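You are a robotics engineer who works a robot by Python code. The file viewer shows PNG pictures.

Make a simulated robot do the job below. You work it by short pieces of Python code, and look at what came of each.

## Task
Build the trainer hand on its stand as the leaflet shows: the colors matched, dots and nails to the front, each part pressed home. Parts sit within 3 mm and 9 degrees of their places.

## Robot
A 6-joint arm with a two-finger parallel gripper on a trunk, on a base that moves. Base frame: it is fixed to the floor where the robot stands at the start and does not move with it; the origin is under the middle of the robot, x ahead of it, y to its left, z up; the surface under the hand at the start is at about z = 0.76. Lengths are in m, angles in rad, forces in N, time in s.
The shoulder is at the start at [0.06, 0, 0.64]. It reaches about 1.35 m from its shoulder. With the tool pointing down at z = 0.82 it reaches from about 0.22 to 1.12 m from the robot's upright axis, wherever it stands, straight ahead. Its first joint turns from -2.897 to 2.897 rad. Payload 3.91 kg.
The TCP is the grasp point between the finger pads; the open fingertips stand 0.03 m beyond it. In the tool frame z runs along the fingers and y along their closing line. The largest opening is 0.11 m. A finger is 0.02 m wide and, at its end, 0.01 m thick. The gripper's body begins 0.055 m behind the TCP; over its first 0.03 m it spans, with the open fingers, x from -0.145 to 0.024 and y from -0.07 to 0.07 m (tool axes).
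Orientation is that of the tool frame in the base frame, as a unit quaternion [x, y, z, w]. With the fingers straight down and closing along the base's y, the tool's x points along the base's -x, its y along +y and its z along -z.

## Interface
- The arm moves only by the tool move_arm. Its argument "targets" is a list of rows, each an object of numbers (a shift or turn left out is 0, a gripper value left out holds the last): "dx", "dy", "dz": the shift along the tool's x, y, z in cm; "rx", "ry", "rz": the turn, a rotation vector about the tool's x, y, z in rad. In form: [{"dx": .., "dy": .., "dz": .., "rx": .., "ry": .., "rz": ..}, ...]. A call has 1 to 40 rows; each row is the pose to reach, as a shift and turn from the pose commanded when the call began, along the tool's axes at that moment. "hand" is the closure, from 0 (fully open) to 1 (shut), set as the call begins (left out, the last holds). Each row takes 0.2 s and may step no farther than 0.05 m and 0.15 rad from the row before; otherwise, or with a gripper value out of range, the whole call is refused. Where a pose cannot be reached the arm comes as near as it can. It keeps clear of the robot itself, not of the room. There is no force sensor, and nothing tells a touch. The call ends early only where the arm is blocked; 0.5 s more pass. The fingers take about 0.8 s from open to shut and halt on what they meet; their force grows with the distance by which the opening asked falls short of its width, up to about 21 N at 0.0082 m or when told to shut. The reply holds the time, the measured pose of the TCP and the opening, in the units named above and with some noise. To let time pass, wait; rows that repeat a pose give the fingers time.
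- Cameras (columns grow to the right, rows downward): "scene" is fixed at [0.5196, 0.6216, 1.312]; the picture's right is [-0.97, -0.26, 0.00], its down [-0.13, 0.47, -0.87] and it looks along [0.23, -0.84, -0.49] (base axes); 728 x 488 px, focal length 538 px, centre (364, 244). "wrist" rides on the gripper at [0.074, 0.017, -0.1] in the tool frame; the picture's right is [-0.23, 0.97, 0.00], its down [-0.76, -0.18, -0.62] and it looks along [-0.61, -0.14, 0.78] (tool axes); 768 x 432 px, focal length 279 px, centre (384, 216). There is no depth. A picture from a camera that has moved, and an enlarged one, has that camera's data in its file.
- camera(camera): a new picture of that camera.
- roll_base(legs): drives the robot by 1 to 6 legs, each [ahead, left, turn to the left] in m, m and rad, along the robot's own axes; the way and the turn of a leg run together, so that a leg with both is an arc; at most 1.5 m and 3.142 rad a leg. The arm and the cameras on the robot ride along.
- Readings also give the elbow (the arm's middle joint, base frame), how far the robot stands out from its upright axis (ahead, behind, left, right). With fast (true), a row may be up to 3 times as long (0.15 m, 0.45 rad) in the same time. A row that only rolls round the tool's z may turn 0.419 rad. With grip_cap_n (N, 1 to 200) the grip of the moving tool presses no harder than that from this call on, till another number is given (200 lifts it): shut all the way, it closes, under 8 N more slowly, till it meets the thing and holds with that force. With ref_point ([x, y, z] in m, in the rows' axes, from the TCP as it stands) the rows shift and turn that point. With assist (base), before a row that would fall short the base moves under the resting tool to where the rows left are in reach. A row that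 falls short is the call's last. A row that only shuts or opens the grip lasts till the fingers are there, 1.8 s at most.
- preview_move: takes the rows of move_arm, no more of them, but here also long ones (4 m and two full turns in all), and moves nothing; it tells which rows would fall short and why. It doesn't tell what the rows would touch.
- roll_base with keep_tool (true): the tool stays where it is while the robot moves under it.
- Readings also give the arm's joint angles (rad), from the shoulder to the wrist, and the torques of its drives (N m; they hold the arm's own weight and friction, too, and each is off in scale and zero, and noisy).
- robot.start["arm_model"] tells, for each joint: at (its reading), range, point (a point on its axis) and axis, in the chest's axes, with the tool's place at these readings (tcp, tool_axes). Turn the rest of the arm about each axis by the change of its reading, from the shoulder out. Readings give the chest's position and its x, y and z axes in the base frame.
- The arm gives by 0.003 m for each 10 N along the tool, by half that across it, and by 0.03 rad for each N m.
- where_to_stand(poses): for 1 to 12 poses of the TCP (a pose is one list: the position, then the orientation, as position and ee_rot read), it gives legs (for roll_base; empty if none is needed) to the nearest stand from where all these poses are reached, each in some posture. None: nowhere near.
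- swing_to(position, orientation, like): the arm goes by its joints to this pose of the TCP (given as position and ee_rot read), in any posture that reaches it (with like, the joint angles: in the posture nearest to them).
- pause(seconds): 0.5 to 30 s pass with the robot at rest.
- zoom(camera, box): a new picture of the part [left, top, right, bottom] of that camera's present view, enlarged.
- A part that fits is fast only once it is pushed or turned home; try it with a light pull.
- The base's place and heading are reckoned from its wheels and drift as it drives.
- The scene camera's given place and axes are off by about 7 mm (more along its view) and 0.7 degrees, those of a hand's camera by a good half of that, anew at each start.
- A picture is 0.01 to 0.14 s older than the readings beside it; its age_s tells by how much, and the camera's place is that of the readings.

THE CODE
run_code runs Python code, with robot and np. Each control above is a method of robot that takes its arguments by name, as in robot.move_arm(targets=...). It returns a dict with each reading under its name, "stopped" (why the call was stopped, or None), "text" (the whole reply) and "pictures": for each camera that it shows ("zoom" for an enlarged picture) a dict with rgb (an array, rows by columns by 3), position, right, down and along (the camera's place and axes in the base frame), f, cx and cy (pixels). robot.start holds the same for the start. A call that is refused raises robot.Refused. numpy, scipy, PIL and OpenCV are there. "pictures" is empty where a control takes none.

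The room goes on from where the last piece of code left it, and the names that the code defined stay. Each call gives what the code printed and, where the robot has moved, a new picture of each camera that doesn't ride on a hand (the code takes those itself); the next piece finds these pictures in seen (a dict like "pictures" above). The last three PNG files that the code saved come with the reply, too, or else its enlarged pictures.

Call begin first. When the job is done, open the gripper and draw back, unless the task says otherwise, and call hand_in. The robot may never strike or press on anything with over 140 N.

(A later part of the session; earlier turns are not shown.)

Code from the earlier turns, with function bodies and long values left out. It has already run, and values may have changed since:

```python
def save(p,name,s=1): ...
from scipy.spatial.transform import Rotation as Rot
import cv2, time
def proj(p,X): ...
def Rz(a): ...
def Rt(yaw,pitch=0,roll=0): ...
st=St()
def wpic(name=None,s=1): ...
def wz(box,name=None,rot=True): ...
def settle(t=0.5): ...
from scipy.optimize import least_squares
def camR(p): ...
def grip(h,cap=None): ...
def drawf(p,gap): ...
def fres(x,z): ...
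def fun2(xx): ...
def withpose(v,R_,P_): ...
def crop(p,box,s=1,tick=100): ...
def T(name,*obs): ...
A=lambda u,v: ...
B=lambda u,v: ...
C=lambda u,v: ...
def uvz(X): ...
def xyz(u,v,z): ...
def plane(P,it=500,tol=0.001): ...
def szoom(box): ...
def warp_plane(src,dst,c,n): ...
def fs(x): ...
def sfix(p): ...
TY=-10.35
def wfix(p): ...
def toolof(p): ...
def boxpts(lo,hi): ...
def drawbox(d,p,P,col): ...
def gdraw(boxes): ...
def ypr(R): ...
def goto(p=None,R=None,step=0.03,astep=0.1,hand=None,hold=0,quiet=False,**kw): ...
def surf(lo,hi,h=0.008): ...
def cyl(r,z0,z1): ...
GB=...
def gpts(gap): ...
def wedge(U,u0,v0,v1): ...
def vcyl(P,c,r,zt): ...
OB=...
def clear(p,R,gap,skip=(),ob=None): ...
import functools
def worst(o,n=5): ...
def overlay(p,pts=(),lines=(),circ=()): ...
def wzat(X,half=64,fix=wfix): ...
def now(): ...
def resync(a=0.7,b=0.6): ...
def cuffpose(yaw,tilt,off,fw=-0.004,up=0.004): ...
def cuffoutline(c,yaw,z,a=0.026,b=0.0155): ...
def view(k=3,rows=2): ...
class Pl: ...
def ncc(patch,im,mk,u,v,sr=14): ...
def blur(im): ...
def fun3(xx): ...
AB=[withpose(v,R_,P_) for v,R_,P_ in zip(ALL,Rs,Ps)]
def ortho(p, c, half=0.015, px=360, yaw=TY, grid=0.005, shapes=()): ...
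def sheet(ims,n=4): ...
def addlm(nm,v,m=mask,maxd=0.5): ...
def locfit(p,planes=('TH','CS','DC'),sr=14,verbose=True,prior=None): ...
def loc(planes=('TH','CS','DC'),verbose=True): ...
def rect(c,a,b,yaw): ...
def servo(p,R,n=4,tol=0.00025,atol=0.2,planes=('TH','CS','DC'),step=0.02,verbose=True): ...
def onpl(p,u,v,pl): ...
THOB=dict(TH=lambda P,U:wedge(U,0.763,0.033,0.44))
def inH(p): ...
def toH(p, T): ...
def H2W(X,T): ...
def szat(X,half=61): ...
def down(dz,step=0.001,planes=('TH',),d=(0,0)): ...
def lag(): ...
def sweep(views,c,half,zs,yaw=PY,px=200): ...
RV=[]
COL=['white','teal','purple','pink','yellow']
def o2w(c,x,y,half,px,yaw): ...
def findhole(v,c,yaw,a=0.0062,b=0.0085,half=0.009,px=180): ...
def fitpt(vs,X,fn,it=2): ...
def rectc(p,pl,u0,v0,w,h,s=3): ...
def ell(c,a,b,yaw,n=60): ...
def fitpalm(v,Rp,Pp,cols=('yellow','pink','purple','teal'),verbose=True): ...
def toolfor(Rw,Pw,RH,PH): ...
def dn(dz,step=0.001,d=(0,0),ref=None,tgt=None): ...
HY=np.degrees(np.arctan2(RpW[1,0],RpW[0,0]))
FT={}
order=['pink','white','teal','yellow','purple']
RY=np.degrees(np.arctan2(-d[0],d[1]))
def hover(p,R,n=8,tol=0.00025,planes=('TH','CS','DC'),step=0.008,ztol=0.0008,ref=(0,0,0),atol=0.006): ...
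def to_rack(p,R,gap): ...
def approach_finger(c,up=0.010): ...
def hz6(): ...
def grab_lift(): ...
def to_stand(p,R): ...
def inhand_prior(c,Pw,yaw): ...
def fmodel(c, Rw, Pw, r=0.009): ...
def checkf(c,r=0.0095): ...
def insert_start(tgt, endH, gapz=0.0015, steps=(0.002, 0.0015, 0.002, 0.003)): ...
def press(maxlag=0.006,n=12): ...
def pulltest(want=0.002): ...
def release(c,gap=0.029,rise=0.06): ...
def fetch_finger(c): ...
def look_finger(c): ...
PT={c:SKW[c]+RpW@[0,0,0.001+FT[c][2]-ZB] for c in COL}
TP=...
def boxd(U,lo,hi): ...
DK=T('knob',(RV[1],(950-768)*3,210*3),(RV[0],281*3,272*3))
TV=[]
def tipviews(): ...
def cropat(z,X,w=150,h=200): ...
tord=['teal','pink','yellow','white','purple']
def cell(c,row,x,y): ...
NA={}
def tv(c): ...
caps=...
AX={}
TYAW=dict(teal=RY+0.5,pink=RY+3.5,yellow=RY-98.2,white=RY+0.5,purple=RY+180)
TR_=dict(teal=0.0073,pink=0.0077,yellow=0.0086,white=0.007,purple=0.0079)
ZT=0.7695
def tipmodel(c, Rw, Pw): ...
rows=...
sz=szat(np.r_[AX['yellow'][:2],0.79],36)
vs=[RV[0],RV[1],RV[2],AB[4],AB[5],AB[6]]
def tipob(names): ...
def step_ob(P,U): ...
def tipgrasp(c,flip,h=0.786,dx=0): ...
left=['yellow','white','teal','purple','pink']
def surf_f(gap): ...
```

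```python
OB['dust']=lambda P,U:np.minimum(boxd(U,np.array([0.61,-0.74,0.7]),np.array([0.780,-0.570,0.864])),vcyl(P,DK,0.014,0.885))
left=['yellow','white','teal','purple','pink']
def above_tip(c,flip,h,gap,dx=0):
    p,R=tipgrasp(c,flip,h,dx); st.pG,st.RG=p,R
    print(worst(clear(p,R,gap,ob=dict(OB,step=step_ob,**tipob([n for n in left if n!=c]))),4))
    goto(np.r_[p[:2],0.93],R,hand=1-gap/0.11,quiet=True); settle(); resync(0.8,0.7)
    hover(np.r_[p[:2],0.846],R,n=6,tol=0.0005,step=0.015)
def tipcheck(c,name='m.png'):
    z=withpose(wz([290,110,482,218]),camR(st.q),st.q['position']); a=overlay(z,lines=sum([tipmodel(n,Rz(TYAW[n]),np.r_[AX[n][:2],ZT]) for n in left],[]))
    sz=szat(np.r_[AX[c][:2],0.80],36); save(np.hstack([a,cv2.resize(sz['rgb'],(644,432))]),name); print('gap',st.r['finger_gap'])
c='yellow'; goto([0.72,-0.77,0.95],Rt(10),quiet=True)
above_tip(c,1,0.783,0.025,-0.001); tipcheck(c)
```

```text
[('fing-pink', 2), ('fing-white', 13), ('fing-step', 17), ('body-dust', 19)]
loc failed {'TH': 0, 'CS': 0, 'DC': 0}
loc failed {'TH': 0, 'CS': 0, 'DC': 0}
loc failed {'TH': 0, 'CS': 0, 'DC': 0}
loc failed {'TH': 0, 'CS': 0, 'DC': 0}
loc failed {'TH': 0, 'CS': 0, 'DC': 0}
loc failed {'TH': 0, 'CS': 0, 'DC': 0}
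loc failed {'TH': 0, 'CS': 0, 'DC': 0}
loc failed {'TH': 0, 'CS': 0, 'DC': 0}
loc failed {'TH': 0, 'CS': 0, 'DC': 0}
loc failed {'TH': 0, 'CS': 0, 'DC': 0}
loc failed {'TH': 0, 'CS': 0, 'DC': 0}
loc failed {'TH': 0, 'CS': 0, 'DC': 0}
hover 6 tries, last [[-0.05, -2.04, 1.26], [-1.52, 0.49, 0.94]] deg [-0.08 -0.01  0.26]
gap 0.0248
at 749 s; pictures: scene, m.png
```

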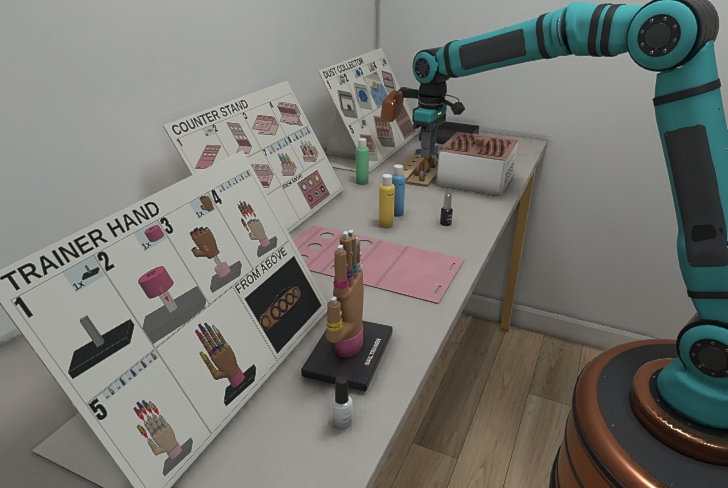

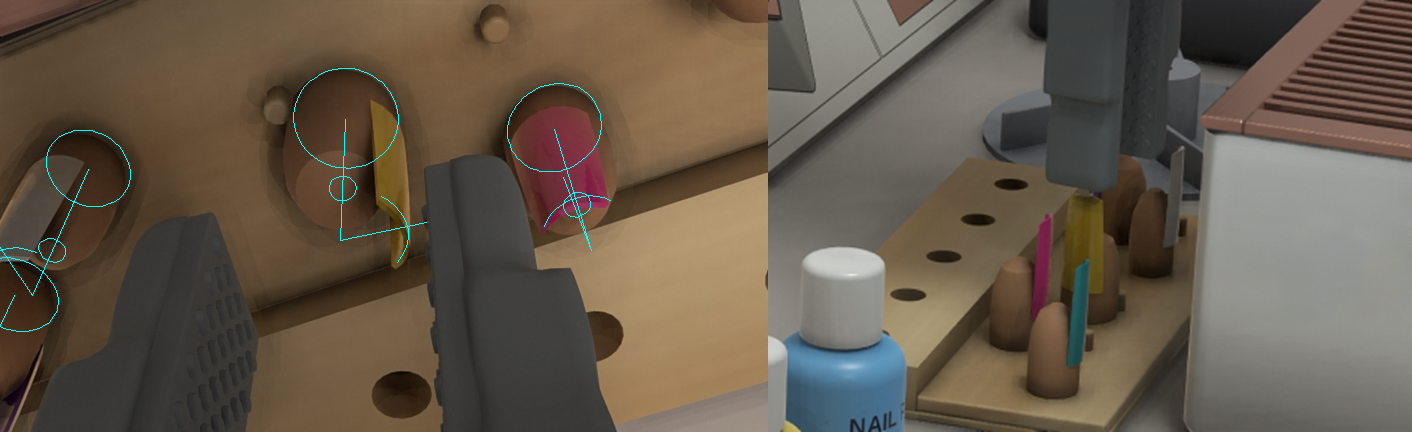

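```python
def findcirc(v,c,r=0.0055,half=0.010,px=160,thr=0.7):
    im=ortho(v,c,half,px,RY,0).astype(np.float32)
    if (im.sum(2)==0).mean()>0.01: return None
    g=cv2.GaussianBlur(np.log(im[...,0]+10),(0,0),1.0); k=px/2/half
    gx=cv2.Sobel(g,cv2.CV_32F,1,0)/8; gy=cv2.Sobel(g,cv2.CV_32F,0,1)/8
    an=np.linspace(0,2*np.pi,48,endpoint=False); sc=np.zeros_like(g)
    for a in an:
        dx,dy=int(round(r*k*np.cos(a))),int(round(r*k*np.sin(a))); sc+=np.sqrt(np.maximum(np.roll(gx*np.cos(a)+gy*np.sin(a),(-dy,-dx),(0,1)),0))
    m=int(r*k)+6; sc[:m]=sc[-m:]=0; sc[:,:m]=sc[:,-m:]=0; j,i=np.unravel_index(sc.argmax(),sc.shape)
    rr=r*k+np.arange(-5,5.01,0.25); P=[]
    for a in an:
        xs=(i+rr*np.cos(a)).astype(np.float32)[None]; ys=(j+rr*np.sin(a)).astype(np.float32)[None]
        pr=cv2.remap(gx,xs,ys,cv2.INTER_LINEAR)[0]*np.cos(a)+cv2.remap(gy,xs,ys,cv2.INTER_LINEAR)[0]*np.sin(a); t=pr.argmax()
        if pr[t]>0.03 and 0<t<len(rr)-1: P.append([xs[0,t],ys[0,t]])
    if len(P)<30: return None
    P=np.array(P); so=least_squares(lambda x:np.linalg.norm(P-x[:2],axis=1)-x[2],[i,j,r*k],loss='cauchy',f_scale=0.5)
    inl=(np.abs(so.fun)<0.9).sum()/48
    if inl<thr: return None
    return o2w(c,so.x[0]+.5,so.x[1]+.5,half,px,RY),1+inl,so.x[2]/k
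HOLE={}
for c in order:
    X,e=fitpt([q for q,_ in TV],np.r_[FT[c][:2],0.779],findcirc); HOLE[c]=X; print(c,X,np.round((X-FT[c])[:2]*1e3,2),e)
print([findcirc(q,HOLE['teal']) and round(findcirc(q,HOLE['teal'])[2],5) for q,_ in TV])
def locrack(p,verbose=True):
    q=p
    for it in range(2):
        ob=[(X,findcirc(q,X)) for X in HOLE.values()]; ob=[(X,proj(q,r_[0])) for X,r_ in ob if r_]
        if len(ob)<2: print('rack loc failed'); return None
        Xs=np.array([o[0] for o in ob]); qs=np.array([o[1] for o in ob]); R_=camR(p); P_=np.array(p['position'])
        mk_=lambda x:withpose(p,Rot.from_rotvec(x[:3]).as_matrix()@R_,P_+x[3:])
        so=least_squares(lambda x:np.r_[(proj(mk_(x),Xs)-qs).ravel()/0.3,x[:3]/0.0007,x[3:]/0.0015],np.zeros(6),x_scale=1e-3); q=mk_(so.x)
    if verbose: print('rack loc',len(ob),np.round(so.fun[:-6]*.3,1),np.round(so.x[3:]*1e3,2))
    return q
for q,_ in TV:
    q2=locrack(withpose(q,camR(q),q['position']+[.001,-.001,.001]))
_loc=loc
def loc(planes=('TH','CS','DC'),verbose=True):
    v=wfix(view())
    if getattr(st,'rack',False):
        q=locrack(v,verbose); assert q is not None
    else:
        q=locfit(v,planes,verbose=False); assert q is not v,'no landmarks'
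        q=locfit(q,planes,sr=5,verbose=verbose,prior=v)
    q['T']=toolof(q); return q
st.rack=True; st.q=loc(); print(st.q['T'][0]-st.pG); tipcheck(c:='yellow')
```

```text
pink [ 0.7572 -0.7227  0.7787] [-0.08 -0.05] [[-0.1, -0.1], [0.0, 0.2], [0.0, 0.2], [0.1, -0.2], [0.0, 0.0]]
white [ 0.7526 -0.7584  0.7786] [ 0.05 -0.13] [[-0.3, 0.1], [0.1, -0.2], [0.1, 0.1], [0.0, 0.2], [-0.2, -0.2], [-0.1, 0.0]]
teal [ 0.748  -0.7941  0.7786] [ 0.09 -0.06] [[-0.2, 0.2], [0.1, -0.1], [0.2, 0.1], [0.2, 0.2], [-0.2, -0.2], [-0.0, -0.1]]
yellow [ 0.7434 -0.8298  0.7786] [0.02 0.07] [[-0.1, 0.2], [0.1, -0.1], [-0.0, -0.0], [0.2, 0.1], [0.2, 0.1], [-0.2, -0.3], [0.2, -0.1]]
purple [ 0.7387 -0.8655  0.7786] [-0.01  0.09] [[-0.1, 0.1], [0.1, -0.0], [-0.0, -0.1], [0.2, 0.0], [0.1, 0.1], [-0.3, -0.2]]
[np.float64(0.00542), None, np.float64(0.00541), np.float64(0.00541), np.float64(0.00541), np.float64(0.00541), np.float64(0.00541)]
rack loc 4 [-0.1 -0.  -0.   0.1  0.1  0.   0.  -0.1] [-1.07  0.99 -0.86]
rack loc 2 [ 0.1  0.  -0.1 -0. ] [-0.95  1.06 -0.75]
rack loc 5 [-0.1  0.   0.1 -0.   0.1 -0.1 -0.   0.  -0.   0. ] [-1.    1.02 -1.  ]
rack loc 5 [-0.   0.   0.  -0.   0.   0.   0.   0.  -0.  -0.1] [-0.89  1.01 -1.08]
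rack loc 5 [-0.  -0.  -0.   0.1  0.1 -0.   0.  -0.  -0.1 -0.1] [-0.93  1.01 -1.03]
rack loc 5 [ 0.1 -0.  -0.1 -0.  -0.  -0.  -0.  -0.1  0.   0.1] [-1.03  0.9  -0.97]
rack loc 4 [ 0.   0.  -0.1  0.  -0.  -0.   0.1  0. ] [-1.01  0.98 -0.95]
rack loc 2 [-0.   0.1  0.  -0.1] [ 0.16  0.45 -0.95]
[-0.0014  0.0009  0.033 ]
gap 0.0248
at 749 s; pictures: scene, m.png
```

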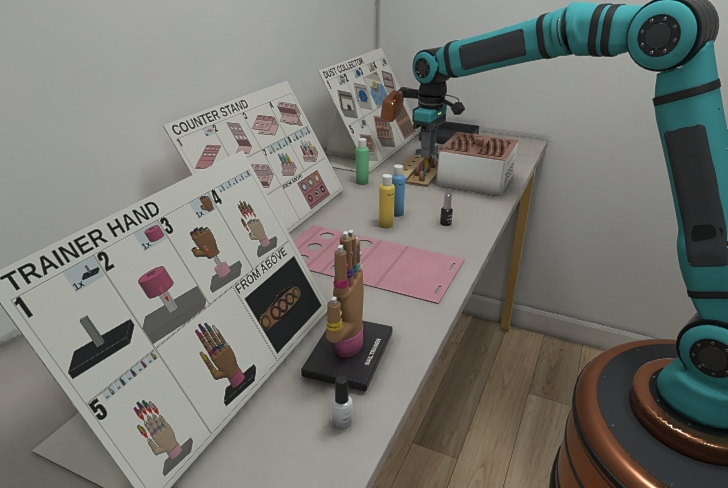

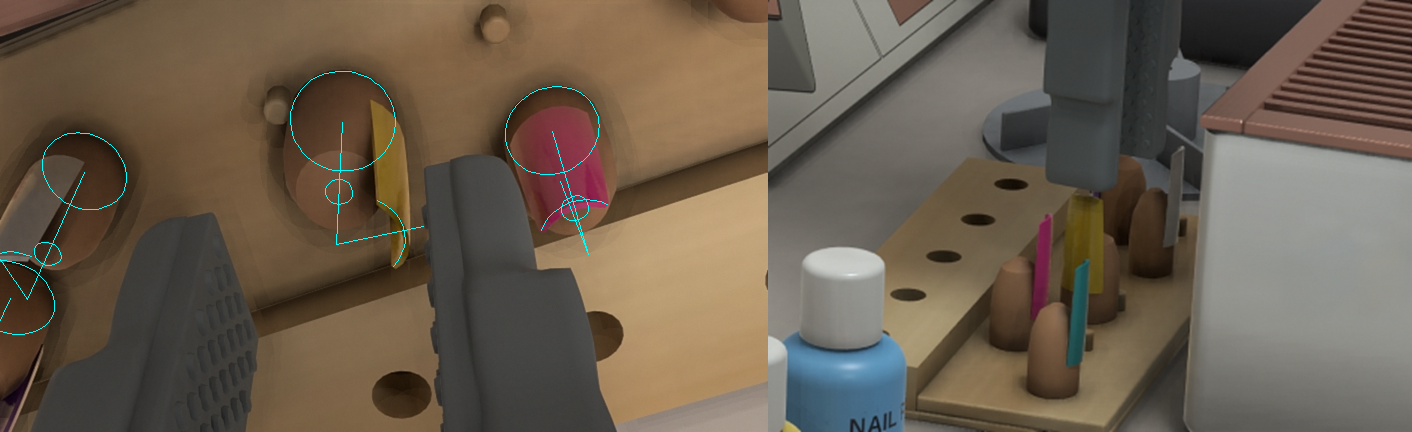

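```python
hover(np.r_[st.pG[:2],0.845],st.RG,n=8,tol=0.0004,step=0.01)
def tryloc():
    try: st.q=loc(); print('pos err',np.round((st.q['T'][0]-st.p)*1e3,2),st.r['joint torques']); return True
    except AssertionError: print('no loc',st.r['joint torques']); st.q=wfix(wpic()); st.q['T']=toolof(st.q); return False
goto(np.r_[st.pG[:2],0.830],step=0.003,quiet=True); tryloc(); tipcheck(c,'a.png')
```

```text
hover 2 tries, last [[-0.76, 0.98, 0.26], [0.11, 0.07, -0.47]] deg [ 0.09 -0.01 -0.27]
rack loc 2 [ 0. -0. -0.  0.] [-0.06  0.66  0.65]
pos err [0.29 0.07 0.08] [0.18, -38.44, 0.5, -26.66, 0.15, -0.26, 0.17]
gap 0.0248
at 753 s; pictures: scene, a.png
```

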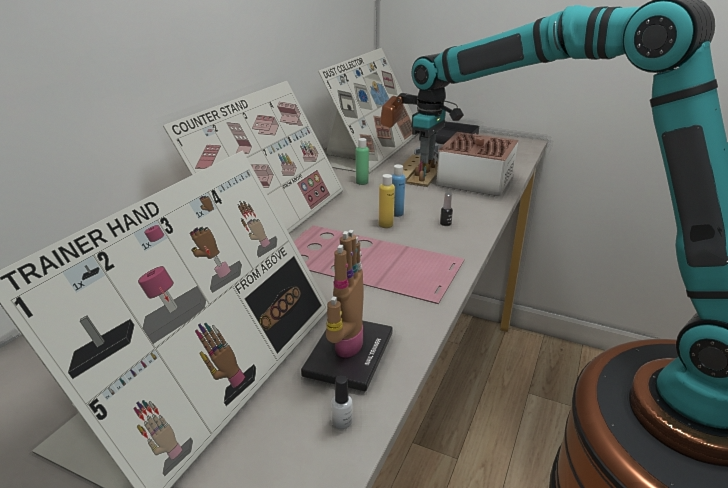

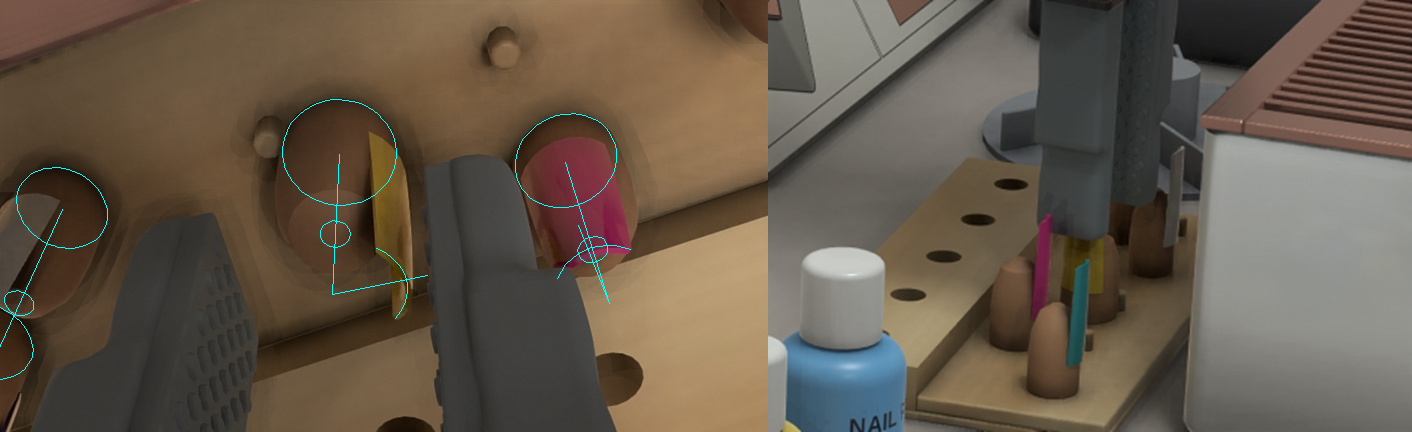

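```python
st.pG[2]=0.8145
goto(st.pG,step=0.002,quiet=True); okl=tryloc(); tipcheck(c,'a.png')
pre=inH(wz([316,135,444,207]))
grip(1,4); g1=inH(wz([316,135,444,207])); grip(1,200); okl=tryloc(); st.qg=st.q; g2=inH(wz([316,135,444,207]))
goto(st.p+[0,0,0.012],step=0.002,quiet=True); g3=inH(wz([316,135,444,207])); print(st.r['finger_gap'])
save(sheet([g['rgb'] for g in(pre,g1,g2,g3)],2),'m.png'); save(szat(np.r_[AX[c][:2],0.80],36),'z.png')
```

```text
rack loc 2 [-0.1 -0.2  0.1  0.2] [-0.15 -0.72 -0.73]
pos err [ 0.33  0.04 -0.43] [-0.31, -37.86, 0.52, -27.22, 0.07, -0.15, 0.12]
gap 0.0248
gap 0.0178 None
gap 0.017 None
rack loc 2 [ 0.   0.1 -0.  -0. ] [ 0.55 -0.22  0.54]
pos err [ 0.47 -0.03  0.18] [0.25, -36.75, 0.87, -25.89, 0.01, -0.12, 0.12]
0.017
at 759 s; pictures: scene, a.png, m.png, z.png
```

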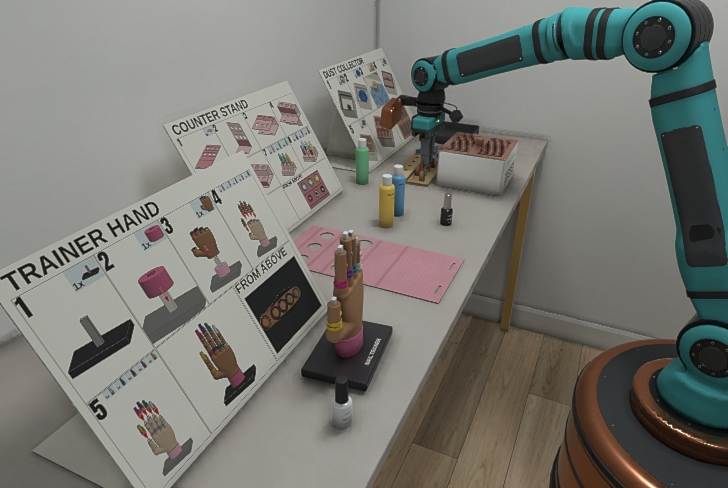

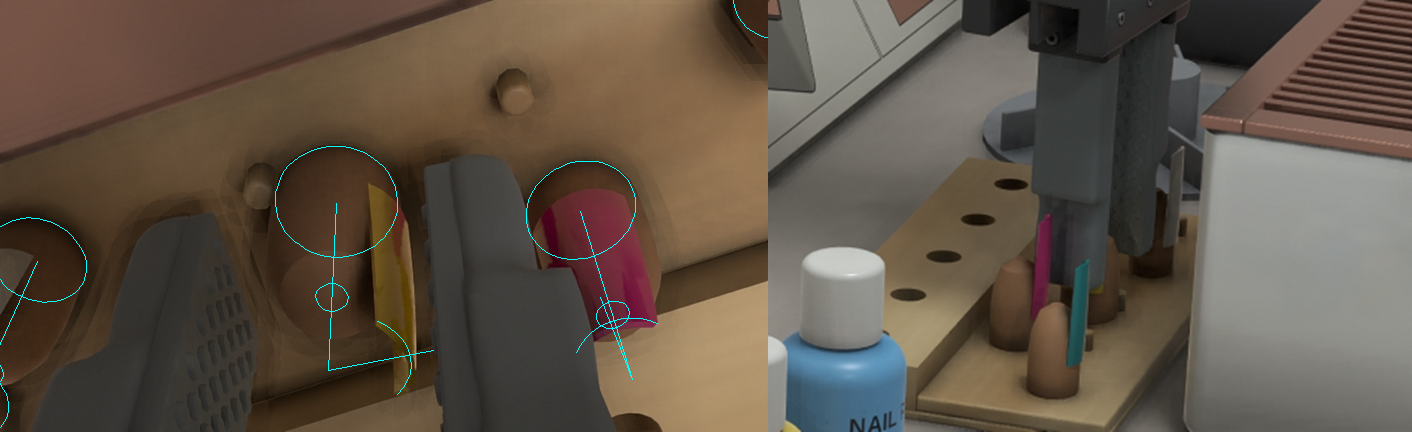

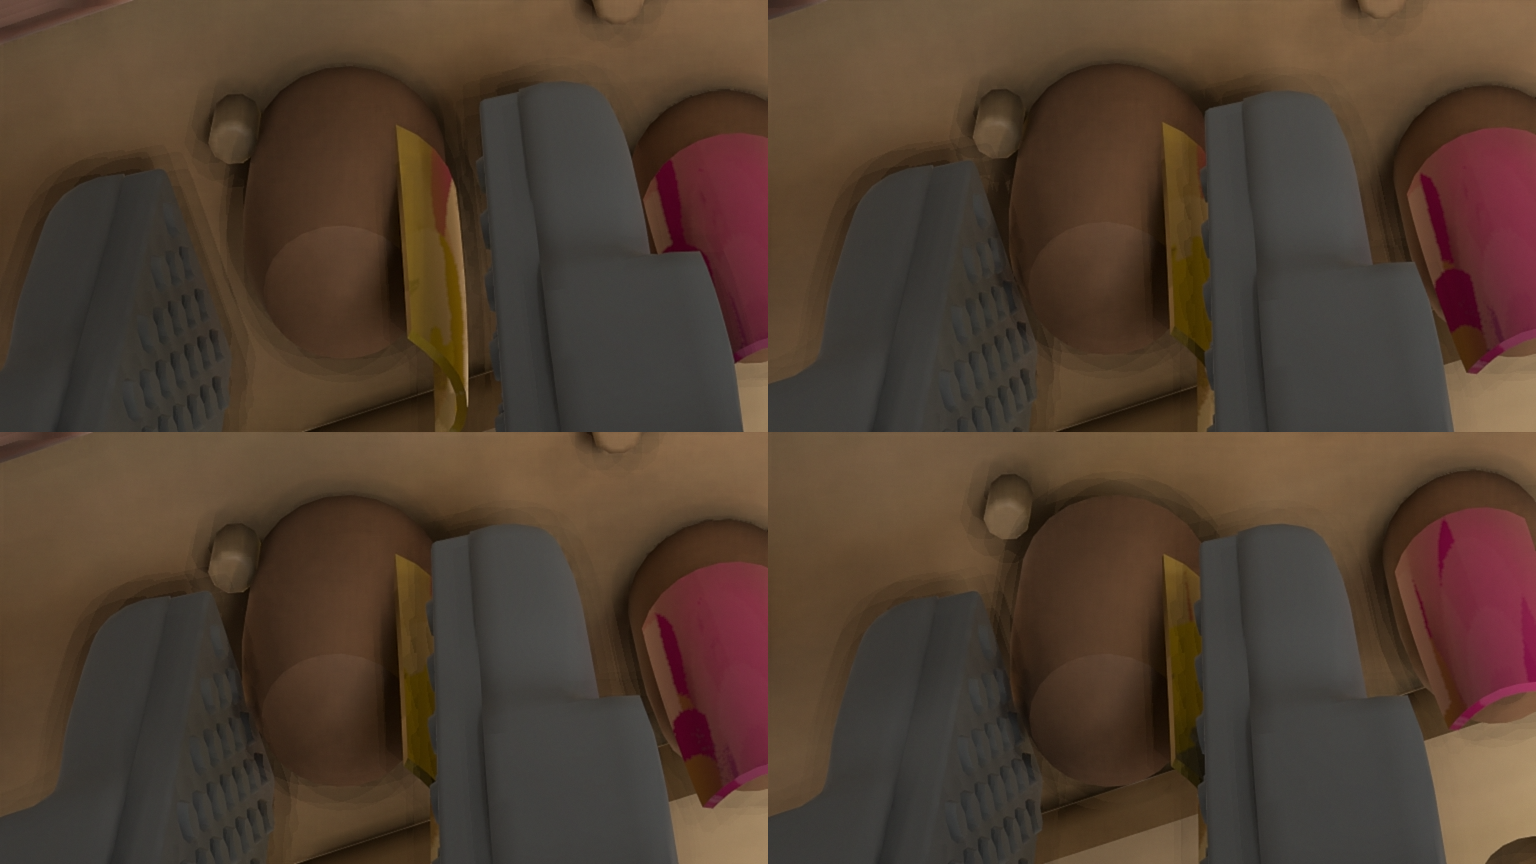

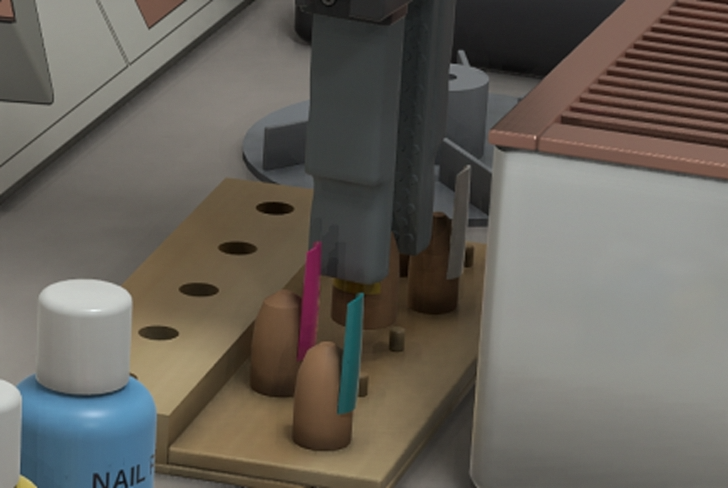

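```python
def look_tip(c,name='n.png'):
    T_=st.q['T']; r=TR_[c]
    w=inH(wz([316,135,444,207])); sz=szat(H2W(st.PH,T_)+[0,0,0.008],45); sH=toH(sz,T_)
    L=tipmodel(c,st.RH,st.PH); zc=AX[c][2]-ZT; top=st.PH+st.RH@[0,0,zc]
    ims=[ortho(w,st.PH,0.0125,450,0,0.002,[ell(st.PH,r,r,0)]),ortho(w,top,0.0125,450,0,0.002,[ell(top,x,x,0) for x in(.002,.0058)]),ortho(sH,st.PH,0.0125,450,0,0.002,[ell(st.PH,r,r,0)])]
    a=overlay(w,lines=L)[:,150:600]; b=cv2.resize(overlay(sH,lines=L)[100:388,220:508],(450,450),interpolation=cv2.INTER_CUBIC)
    ims+=[cv2.resize(a[:,:432],(450,450)),b]; save(sheet(ims,3),name)
st.RH,st.PH=inhand_prior(c,np.r_[AX[c][:2],ZT],TYAW[c]); print(st.PH,Rot.from_matrix(st.RH).as_euler('ZYX',degrees=True))
st.rack=False; left.remove(c)
goto([st.p[0],st.p[1],0.88],step=0.008,quiet=True); goto([st.p[0],st.p[1],1.0],step=0.025,quiet=True)
goto([0.70,-0.40,1.07],Rt(-10),step=0.035,quiet=True); goto([0.68,0.0,1.08],Rt(-4),step=0.035,quiet=True); settle(); resync(0.8,0.7)
goto([0.64,0.08,1.02],Rt(-4),quiet=True); goto([0.64,0.08,0.96],Rt(-4),quiet=True); st.q=loc(); look_tip(c,'a.png')
goto([0.64,0.08,1.04],Rt(-4),quiet=True); goto([0.66,0.08,1.04],Rt(86),quiet=True); goto([0.68,0.07,0.98],Rt(86),quiet=True); st.q=loc(); look_tip(c,'b.png')
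```

```text
[ 0.0007 -0.0001 -0.0452] [-89.8403  -0.1655   0.1398]
loc {'TH': 29, 'CS': 0, 'DC': 0} res px 0.04 drot mrad [-0.1 -0.   0.1] dpos mm [ 0.62  0.28 -0.58]
loc {'TH': 89, 'CS': 0, 'DC': 0} res px 0.06 drot mrad [ 0.4 -0.4 -0.7] dpos mm [-0.99 -2.01 -0.19]
at 779 s; pictures: scene, a.png, b.png
```

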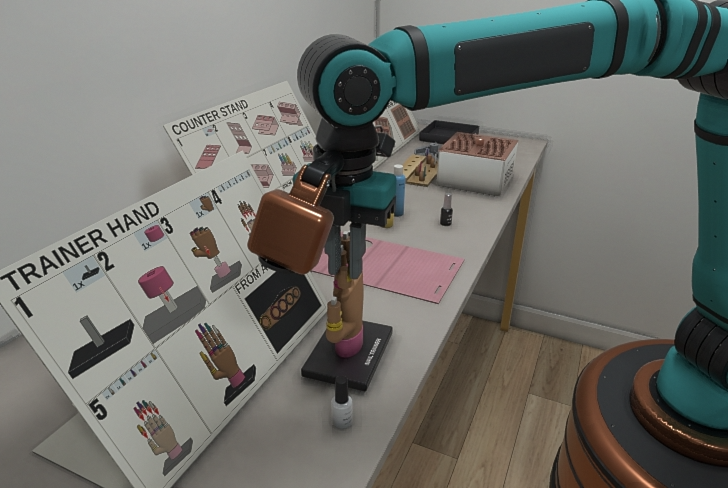

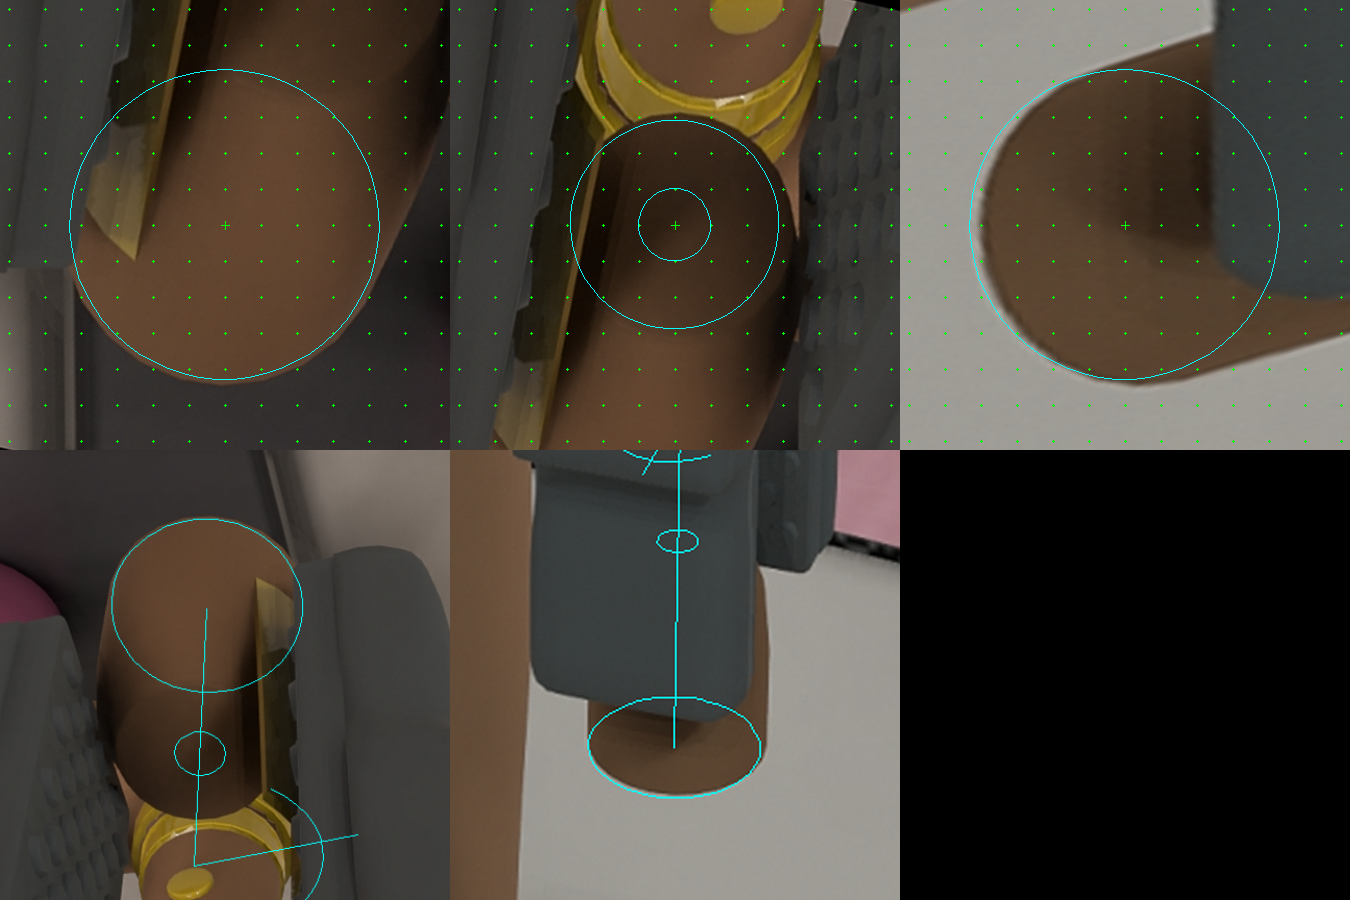

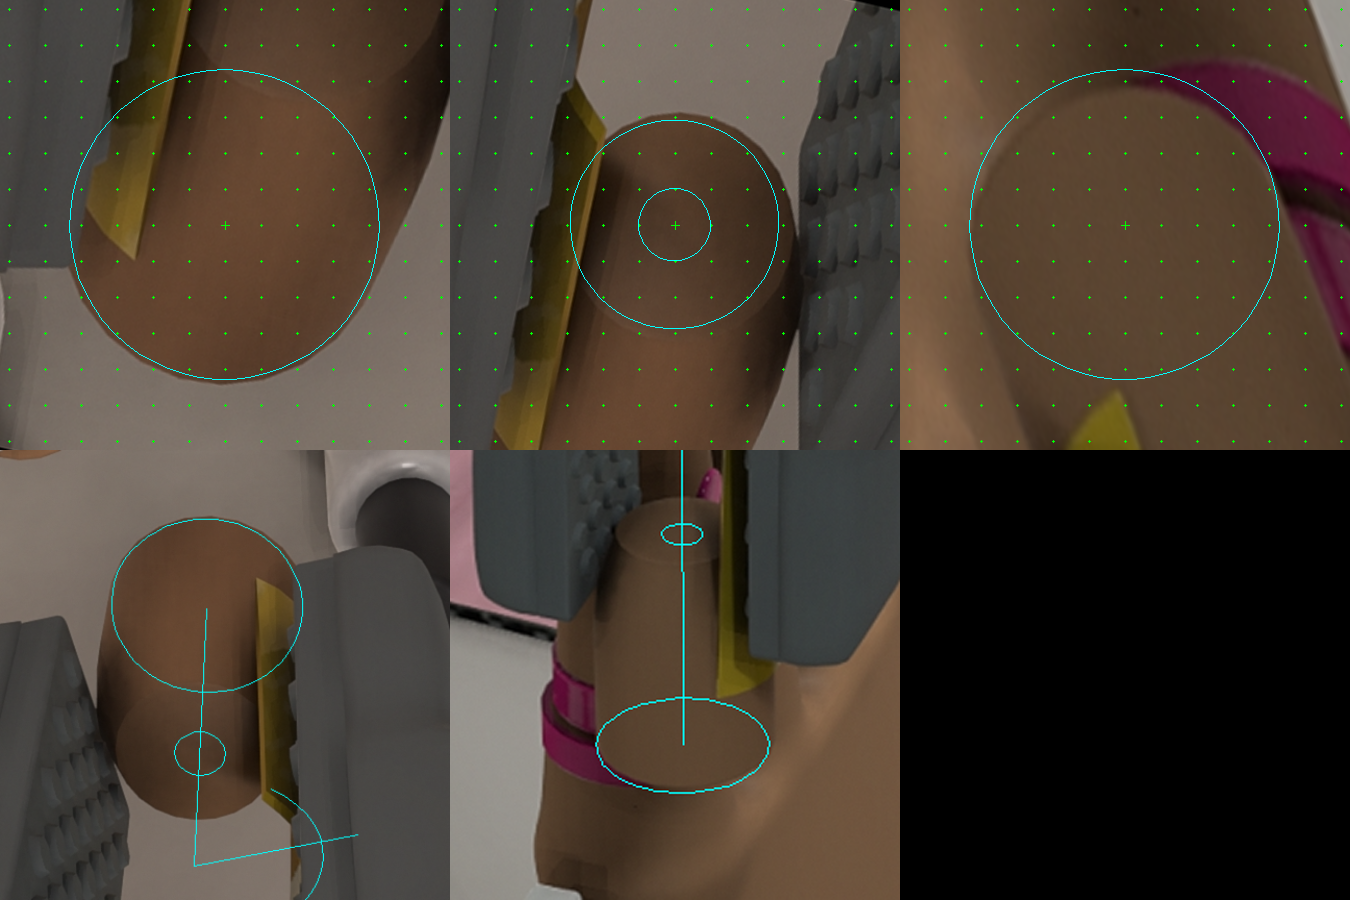

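```python
st.PH=st.PH+[-0.0003,0,0.0004]
def insert_start(tgt,endH,gapz=0.0015,steps=(0.002,0.0015,0.002)):
    pE,RI=toolfor(Rz(HY),tgt,st.RH,endH); st.ref=endH; st.tgt=tgt
    hover(pE+[0,0,gapz],RI,n=12,ref=endH,step=0.005,ztol=0.0007); tq0=np.array(st.r['joint torques'])
    for dz in steps:
        dn(dz); tq=np.array(st.r['joint torques'])-tq0
        if lag()>0.0018 and tq[1]+tq[3]>3.5: print('BLOCKED'); return False
    return True
pI,RI=toolfor(Rz(HY),PT[c],st.RH,st.PH); print(pI,ypr(RI),worst(clear(pI-[0,0,0.009],RI,0.03,ob=dict(THOB,**{n:(lambda P,U,n=n:vcyl(P,PT[n],0.009,PT[n][2])) for n in COL if n!=c})),3))
hover(pI+[0,0,0.025],RI,n=2,tol=0.0008,step=0.01)
ok=insert_start(PT[c],st.PH); look_tip(c)
```

```text
[0.7009 0.0582 0.9498] [86.0736  0.1403  0.1651] [('fing-pink', 13), ('body-purple', 22), ('body-pink', 27)]
hover 2 tries, last [[0.87, 0.02, 2.43], [0.24, 0.66, 0.53]] deg [-0.22  0.2   0.17]
hover 8 tries, last [[-0.34, -0.04, -0.18], [-0.11, -0.22, 0.19]] deg [ 0.07 -0.22  0.2 ]
lag 0.83 | part end - target mm [0.26 0.11 0.33] deg [ 0.06 -0.24  0.2 ] tq 0.05 -36.42 -27.83 0.23 -0.24 gap 0.0171
lag 1.06 | part end - target mm [ 0.35  0.02 -0.94] deg [ 0.14 -0.18  0.2 ] tq 0.57 -35.89 -26.66 -0.06 -0.16 gap 0.0171
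lag 2.04 | part end - target mm [ 0.27  0.1  -1.96] deg [ 0.06 -0.28  0.19] tq -0.87 -34.62 -26.05 0.22 -0.2 gap 0.0171
BLOCKED
at 794 s; pictures: scene, n.png
```

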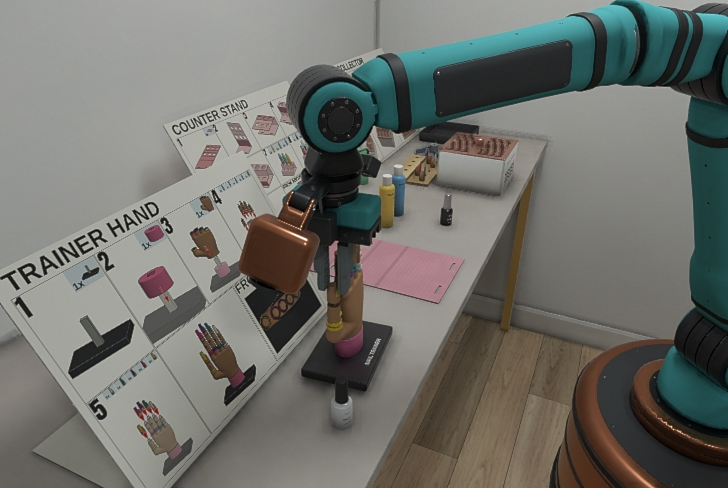

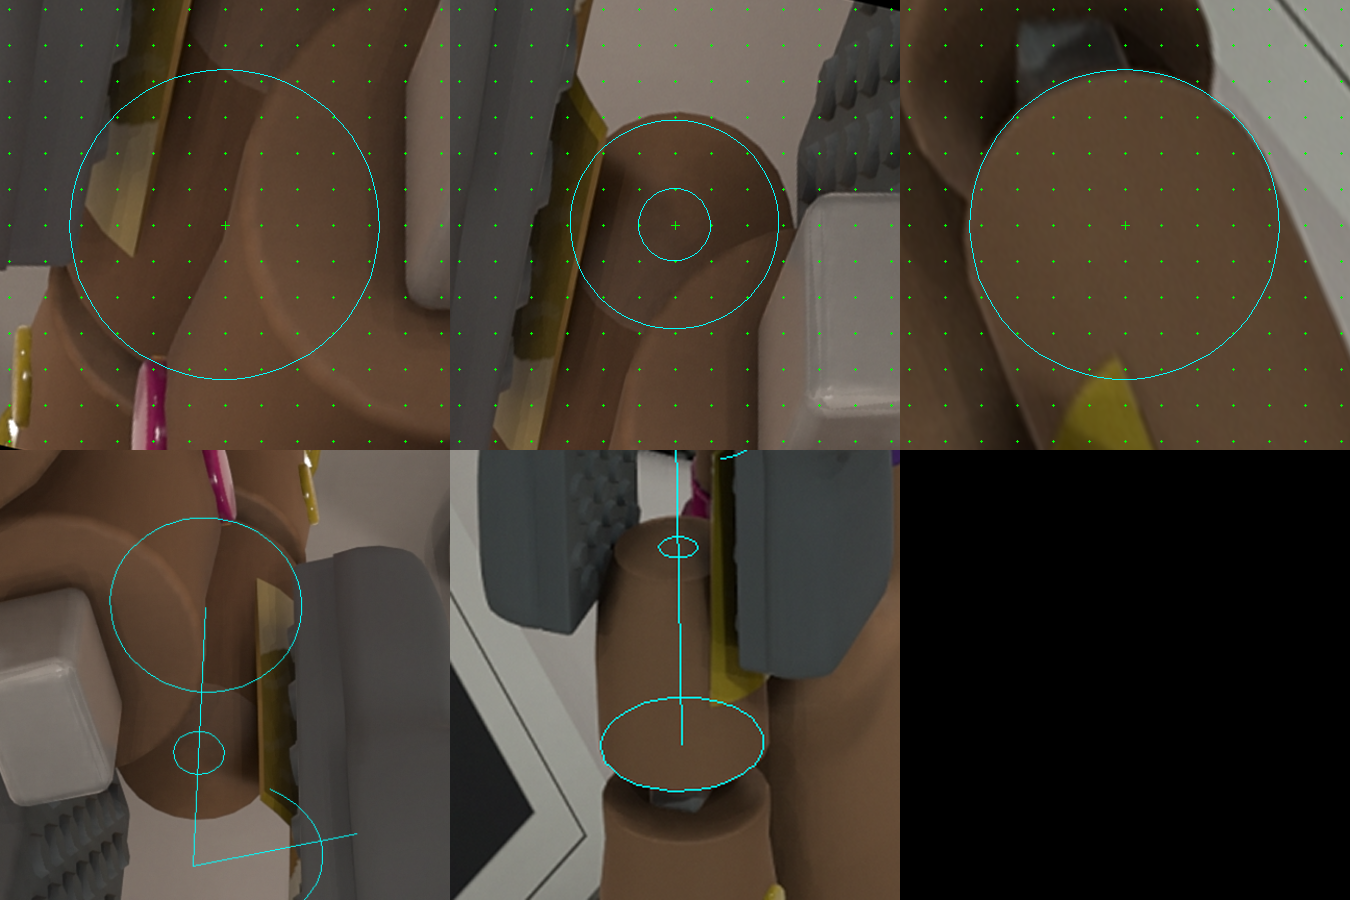

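```python
dn(0.001,d=(-0.0002,0)); dn(0.001); look_tip(c)
```

```text
lag 2.88 | part end - target mm [ 0.34  0.02 -2.12] deg [ 0.13 -0.24  0.21] tq 0.54 -34.45 -24.8 0.04 -0.19 gap 0.0171
lag 2.89 | part end - target mm [ 0.37  0.01 -3.11] deg [ 0.23 -0.2   0.21] tq 0.56 -33.55 -24.34 -0.07 -0.14 gap 0.0171
at 796 s; pictures: scene, n.png
```

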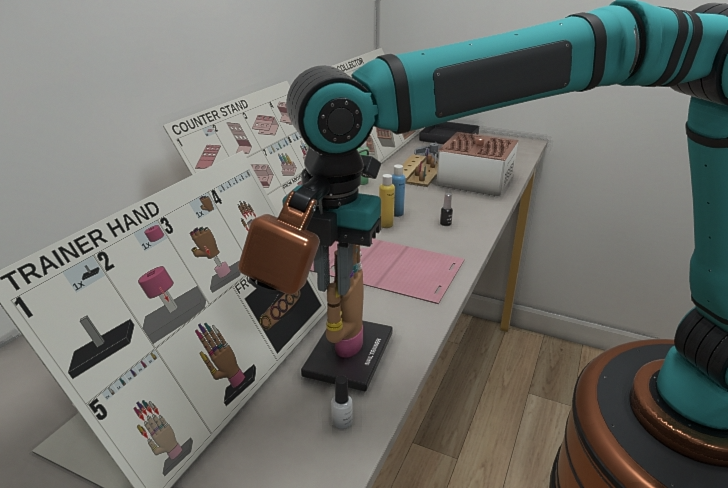

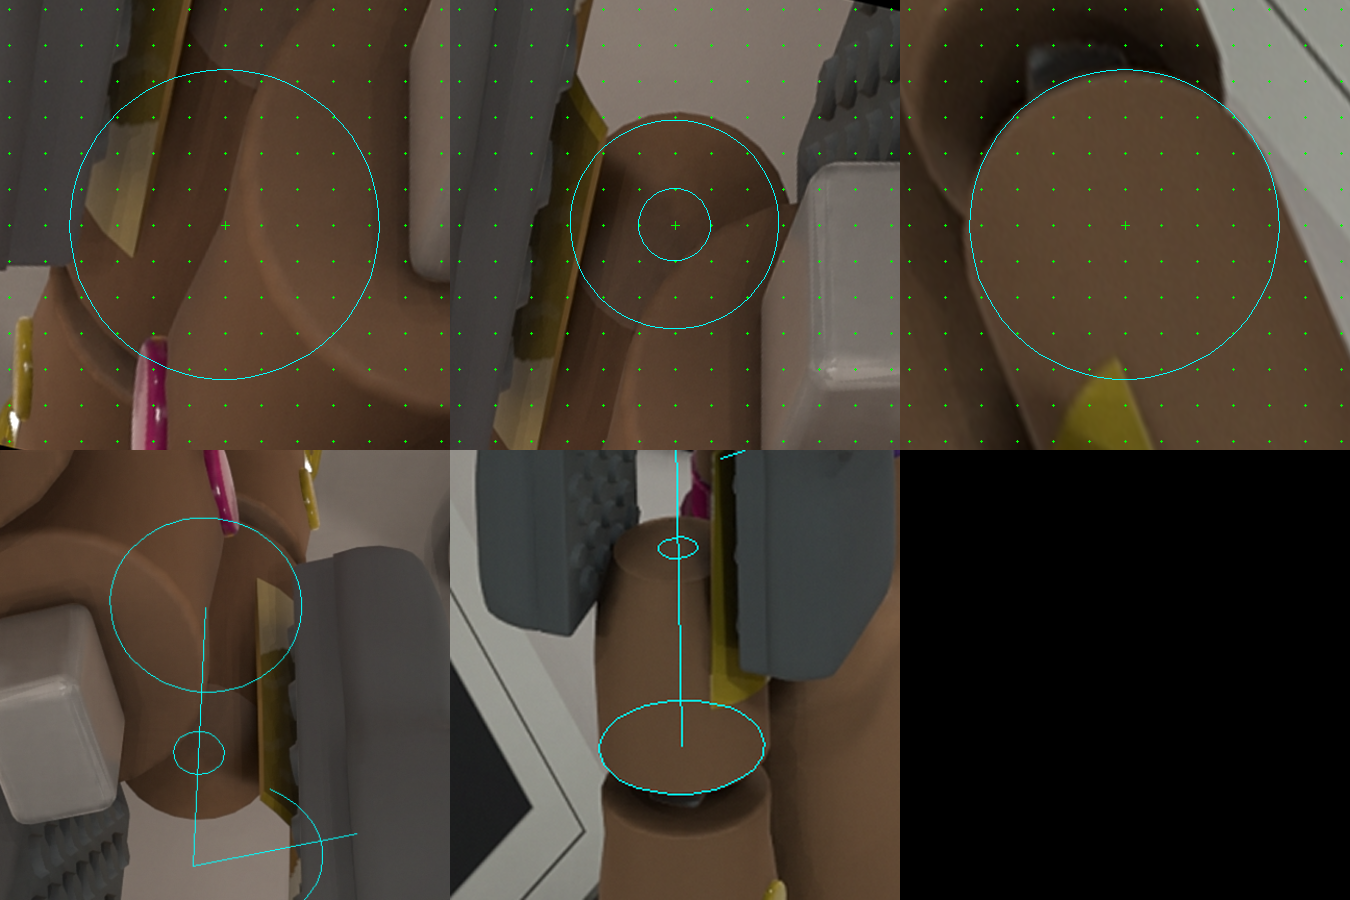

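```python
for i in range(12):
    dn(0.0012)
    if lag()>0.0065: break
look_tip(c)
```

```text
lag 3.07 | part end - target mm [ 0.32  0.04 -4.13] deg [ 0.19 -0.29  0.2 ] tq 0.3 -32.47 -22.44 0.05 -0.12 gap 0.0171
lag 3.92 | part end - target mm [ 0.35  0.03 -4.48] deg [ 0.25 -0.27  0.2 ] tq 1.13 -31.7 -21.56 -0.07 -0.06 gap 0.0171
lag 2.45 | part end - target mm [ 0.17  0.07 -7.15] deg [ 0.1  -0.46  0.18] tq -1.61 -32.96 -22.72 0.58 0.01 gap 0.0171
lag 2.82 | part end - target mm [ 0.22  0.15 -7.98] deg [-0.02 -0.37  0.17] tq -1.28 -32.33 -23.24 0.72 -0.28 gap 0.0171
lag 3.86 | part end - target mm [ 0.27  0.17 -8.14] deg [-0.02 -0.37  0.18] tq -1.69 -30.62 -21.75 0.73 -0.35 gap 0.0171
lag 4.92 | part end - target mm [ 0.27  0.16 -8.28] deg [ 0.08 -0.43  0.18] tq -1.1 -28.82 -19.48 0.52 -0.2 gap 0.0171
lag 6.08 | part end - target mm [ 0.17  0.15 -8.32] deg [ 0.11 -0.64  0.17] tq -2.1 -28.07 -16.84 0.77 0.18 gap 0.0171
lag 7.23 | part end - target mm [ 0.14  0.15 -8.37] deg [ 0.12 -0.74  0.17] tq -2.39 -26.7 -15.33 0.88 0.44 gap 0.0171
at 805 s; pictures: scene, n.png
```

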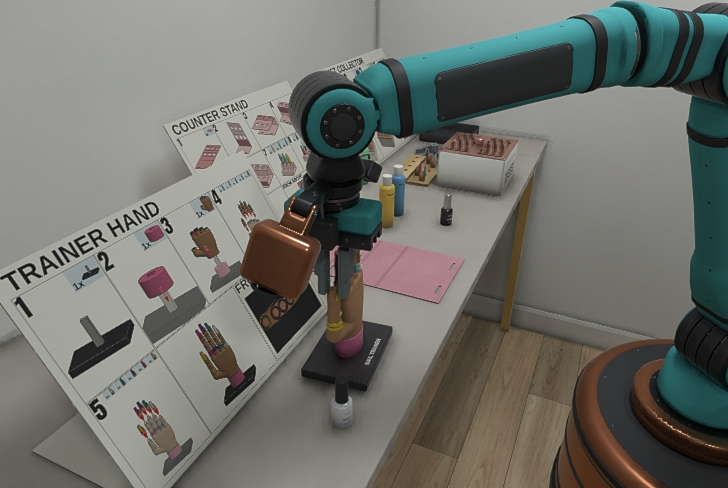

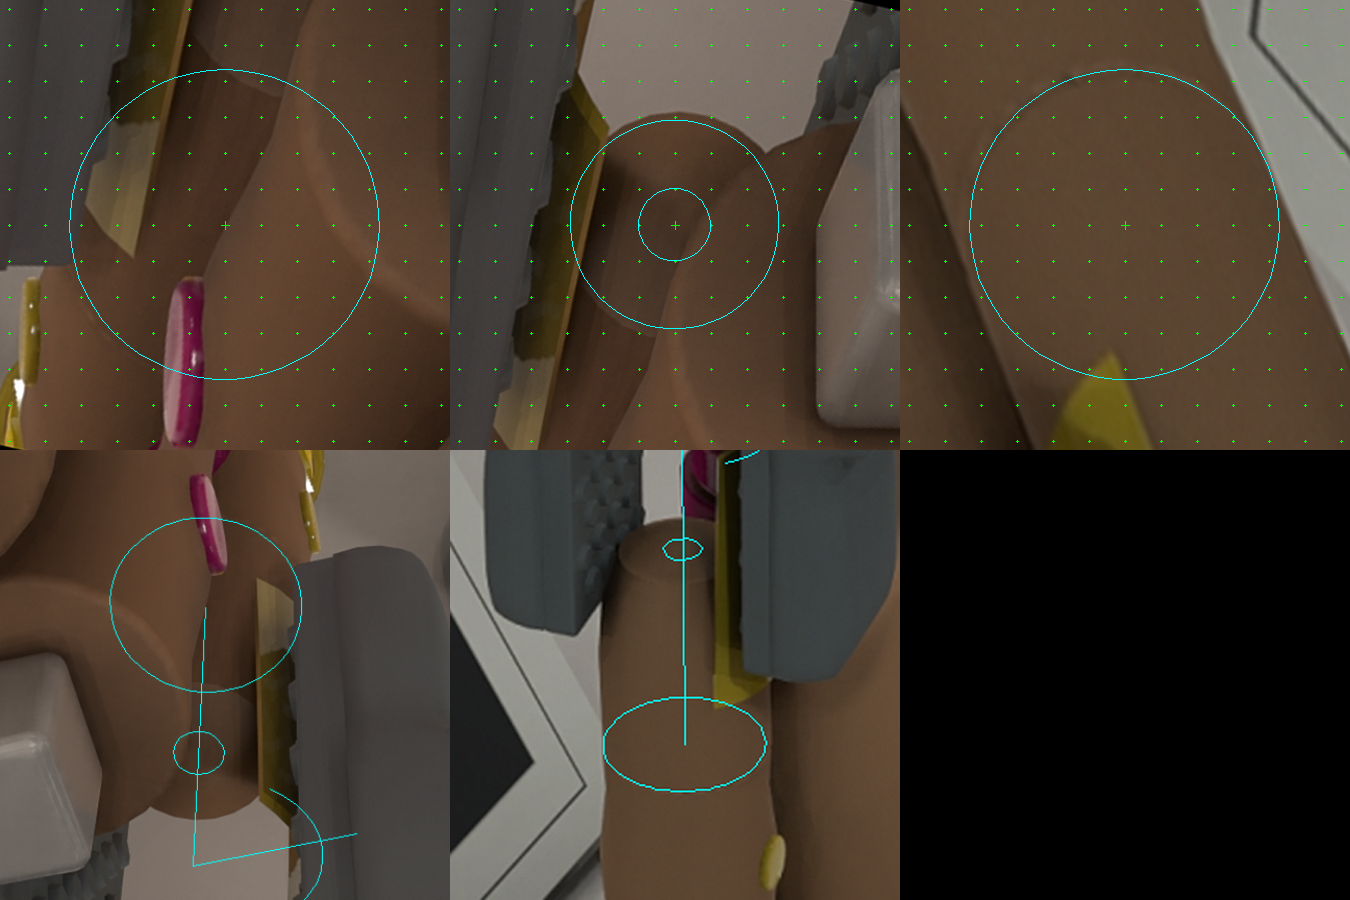

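```python
pulltest(0.0025); look_tip(c)
```

```text
lag 0.35 | part end - target mm [ 0.3   0.07 -8.32] deg [ 0.11 -0.28  0.21] tq 0.74 -34.98 -25.17 0.18 -0.26 gap 0.0171
lag -0.43 | part end - target mm [ 0.33  0.05 -8.1 ] deg [ 0.09 -0.16  0.21] tq 0.54 -38.53 -29.62 0.06 -0.39 gap 0.0171
lag -1.08 | part end - target mm [ 0.39 -0.05 -7.75] deg [ 0.16 -0.13  0.23] tq 1.11 -40.89 -31.73 -0.15 -0.37 gap 0.0171
lag -1.66 | part end - target mm [ 0.29 -0.01 -7.33] deg [ 0.24 -0.33  0.2 ] tq 1.31 -41.43 -31.0 -0.1 0.22 gap 0.0171
PULL: rise 1.04 mm, lag -1.66
at 810 s; pictures: scene, n.png
```

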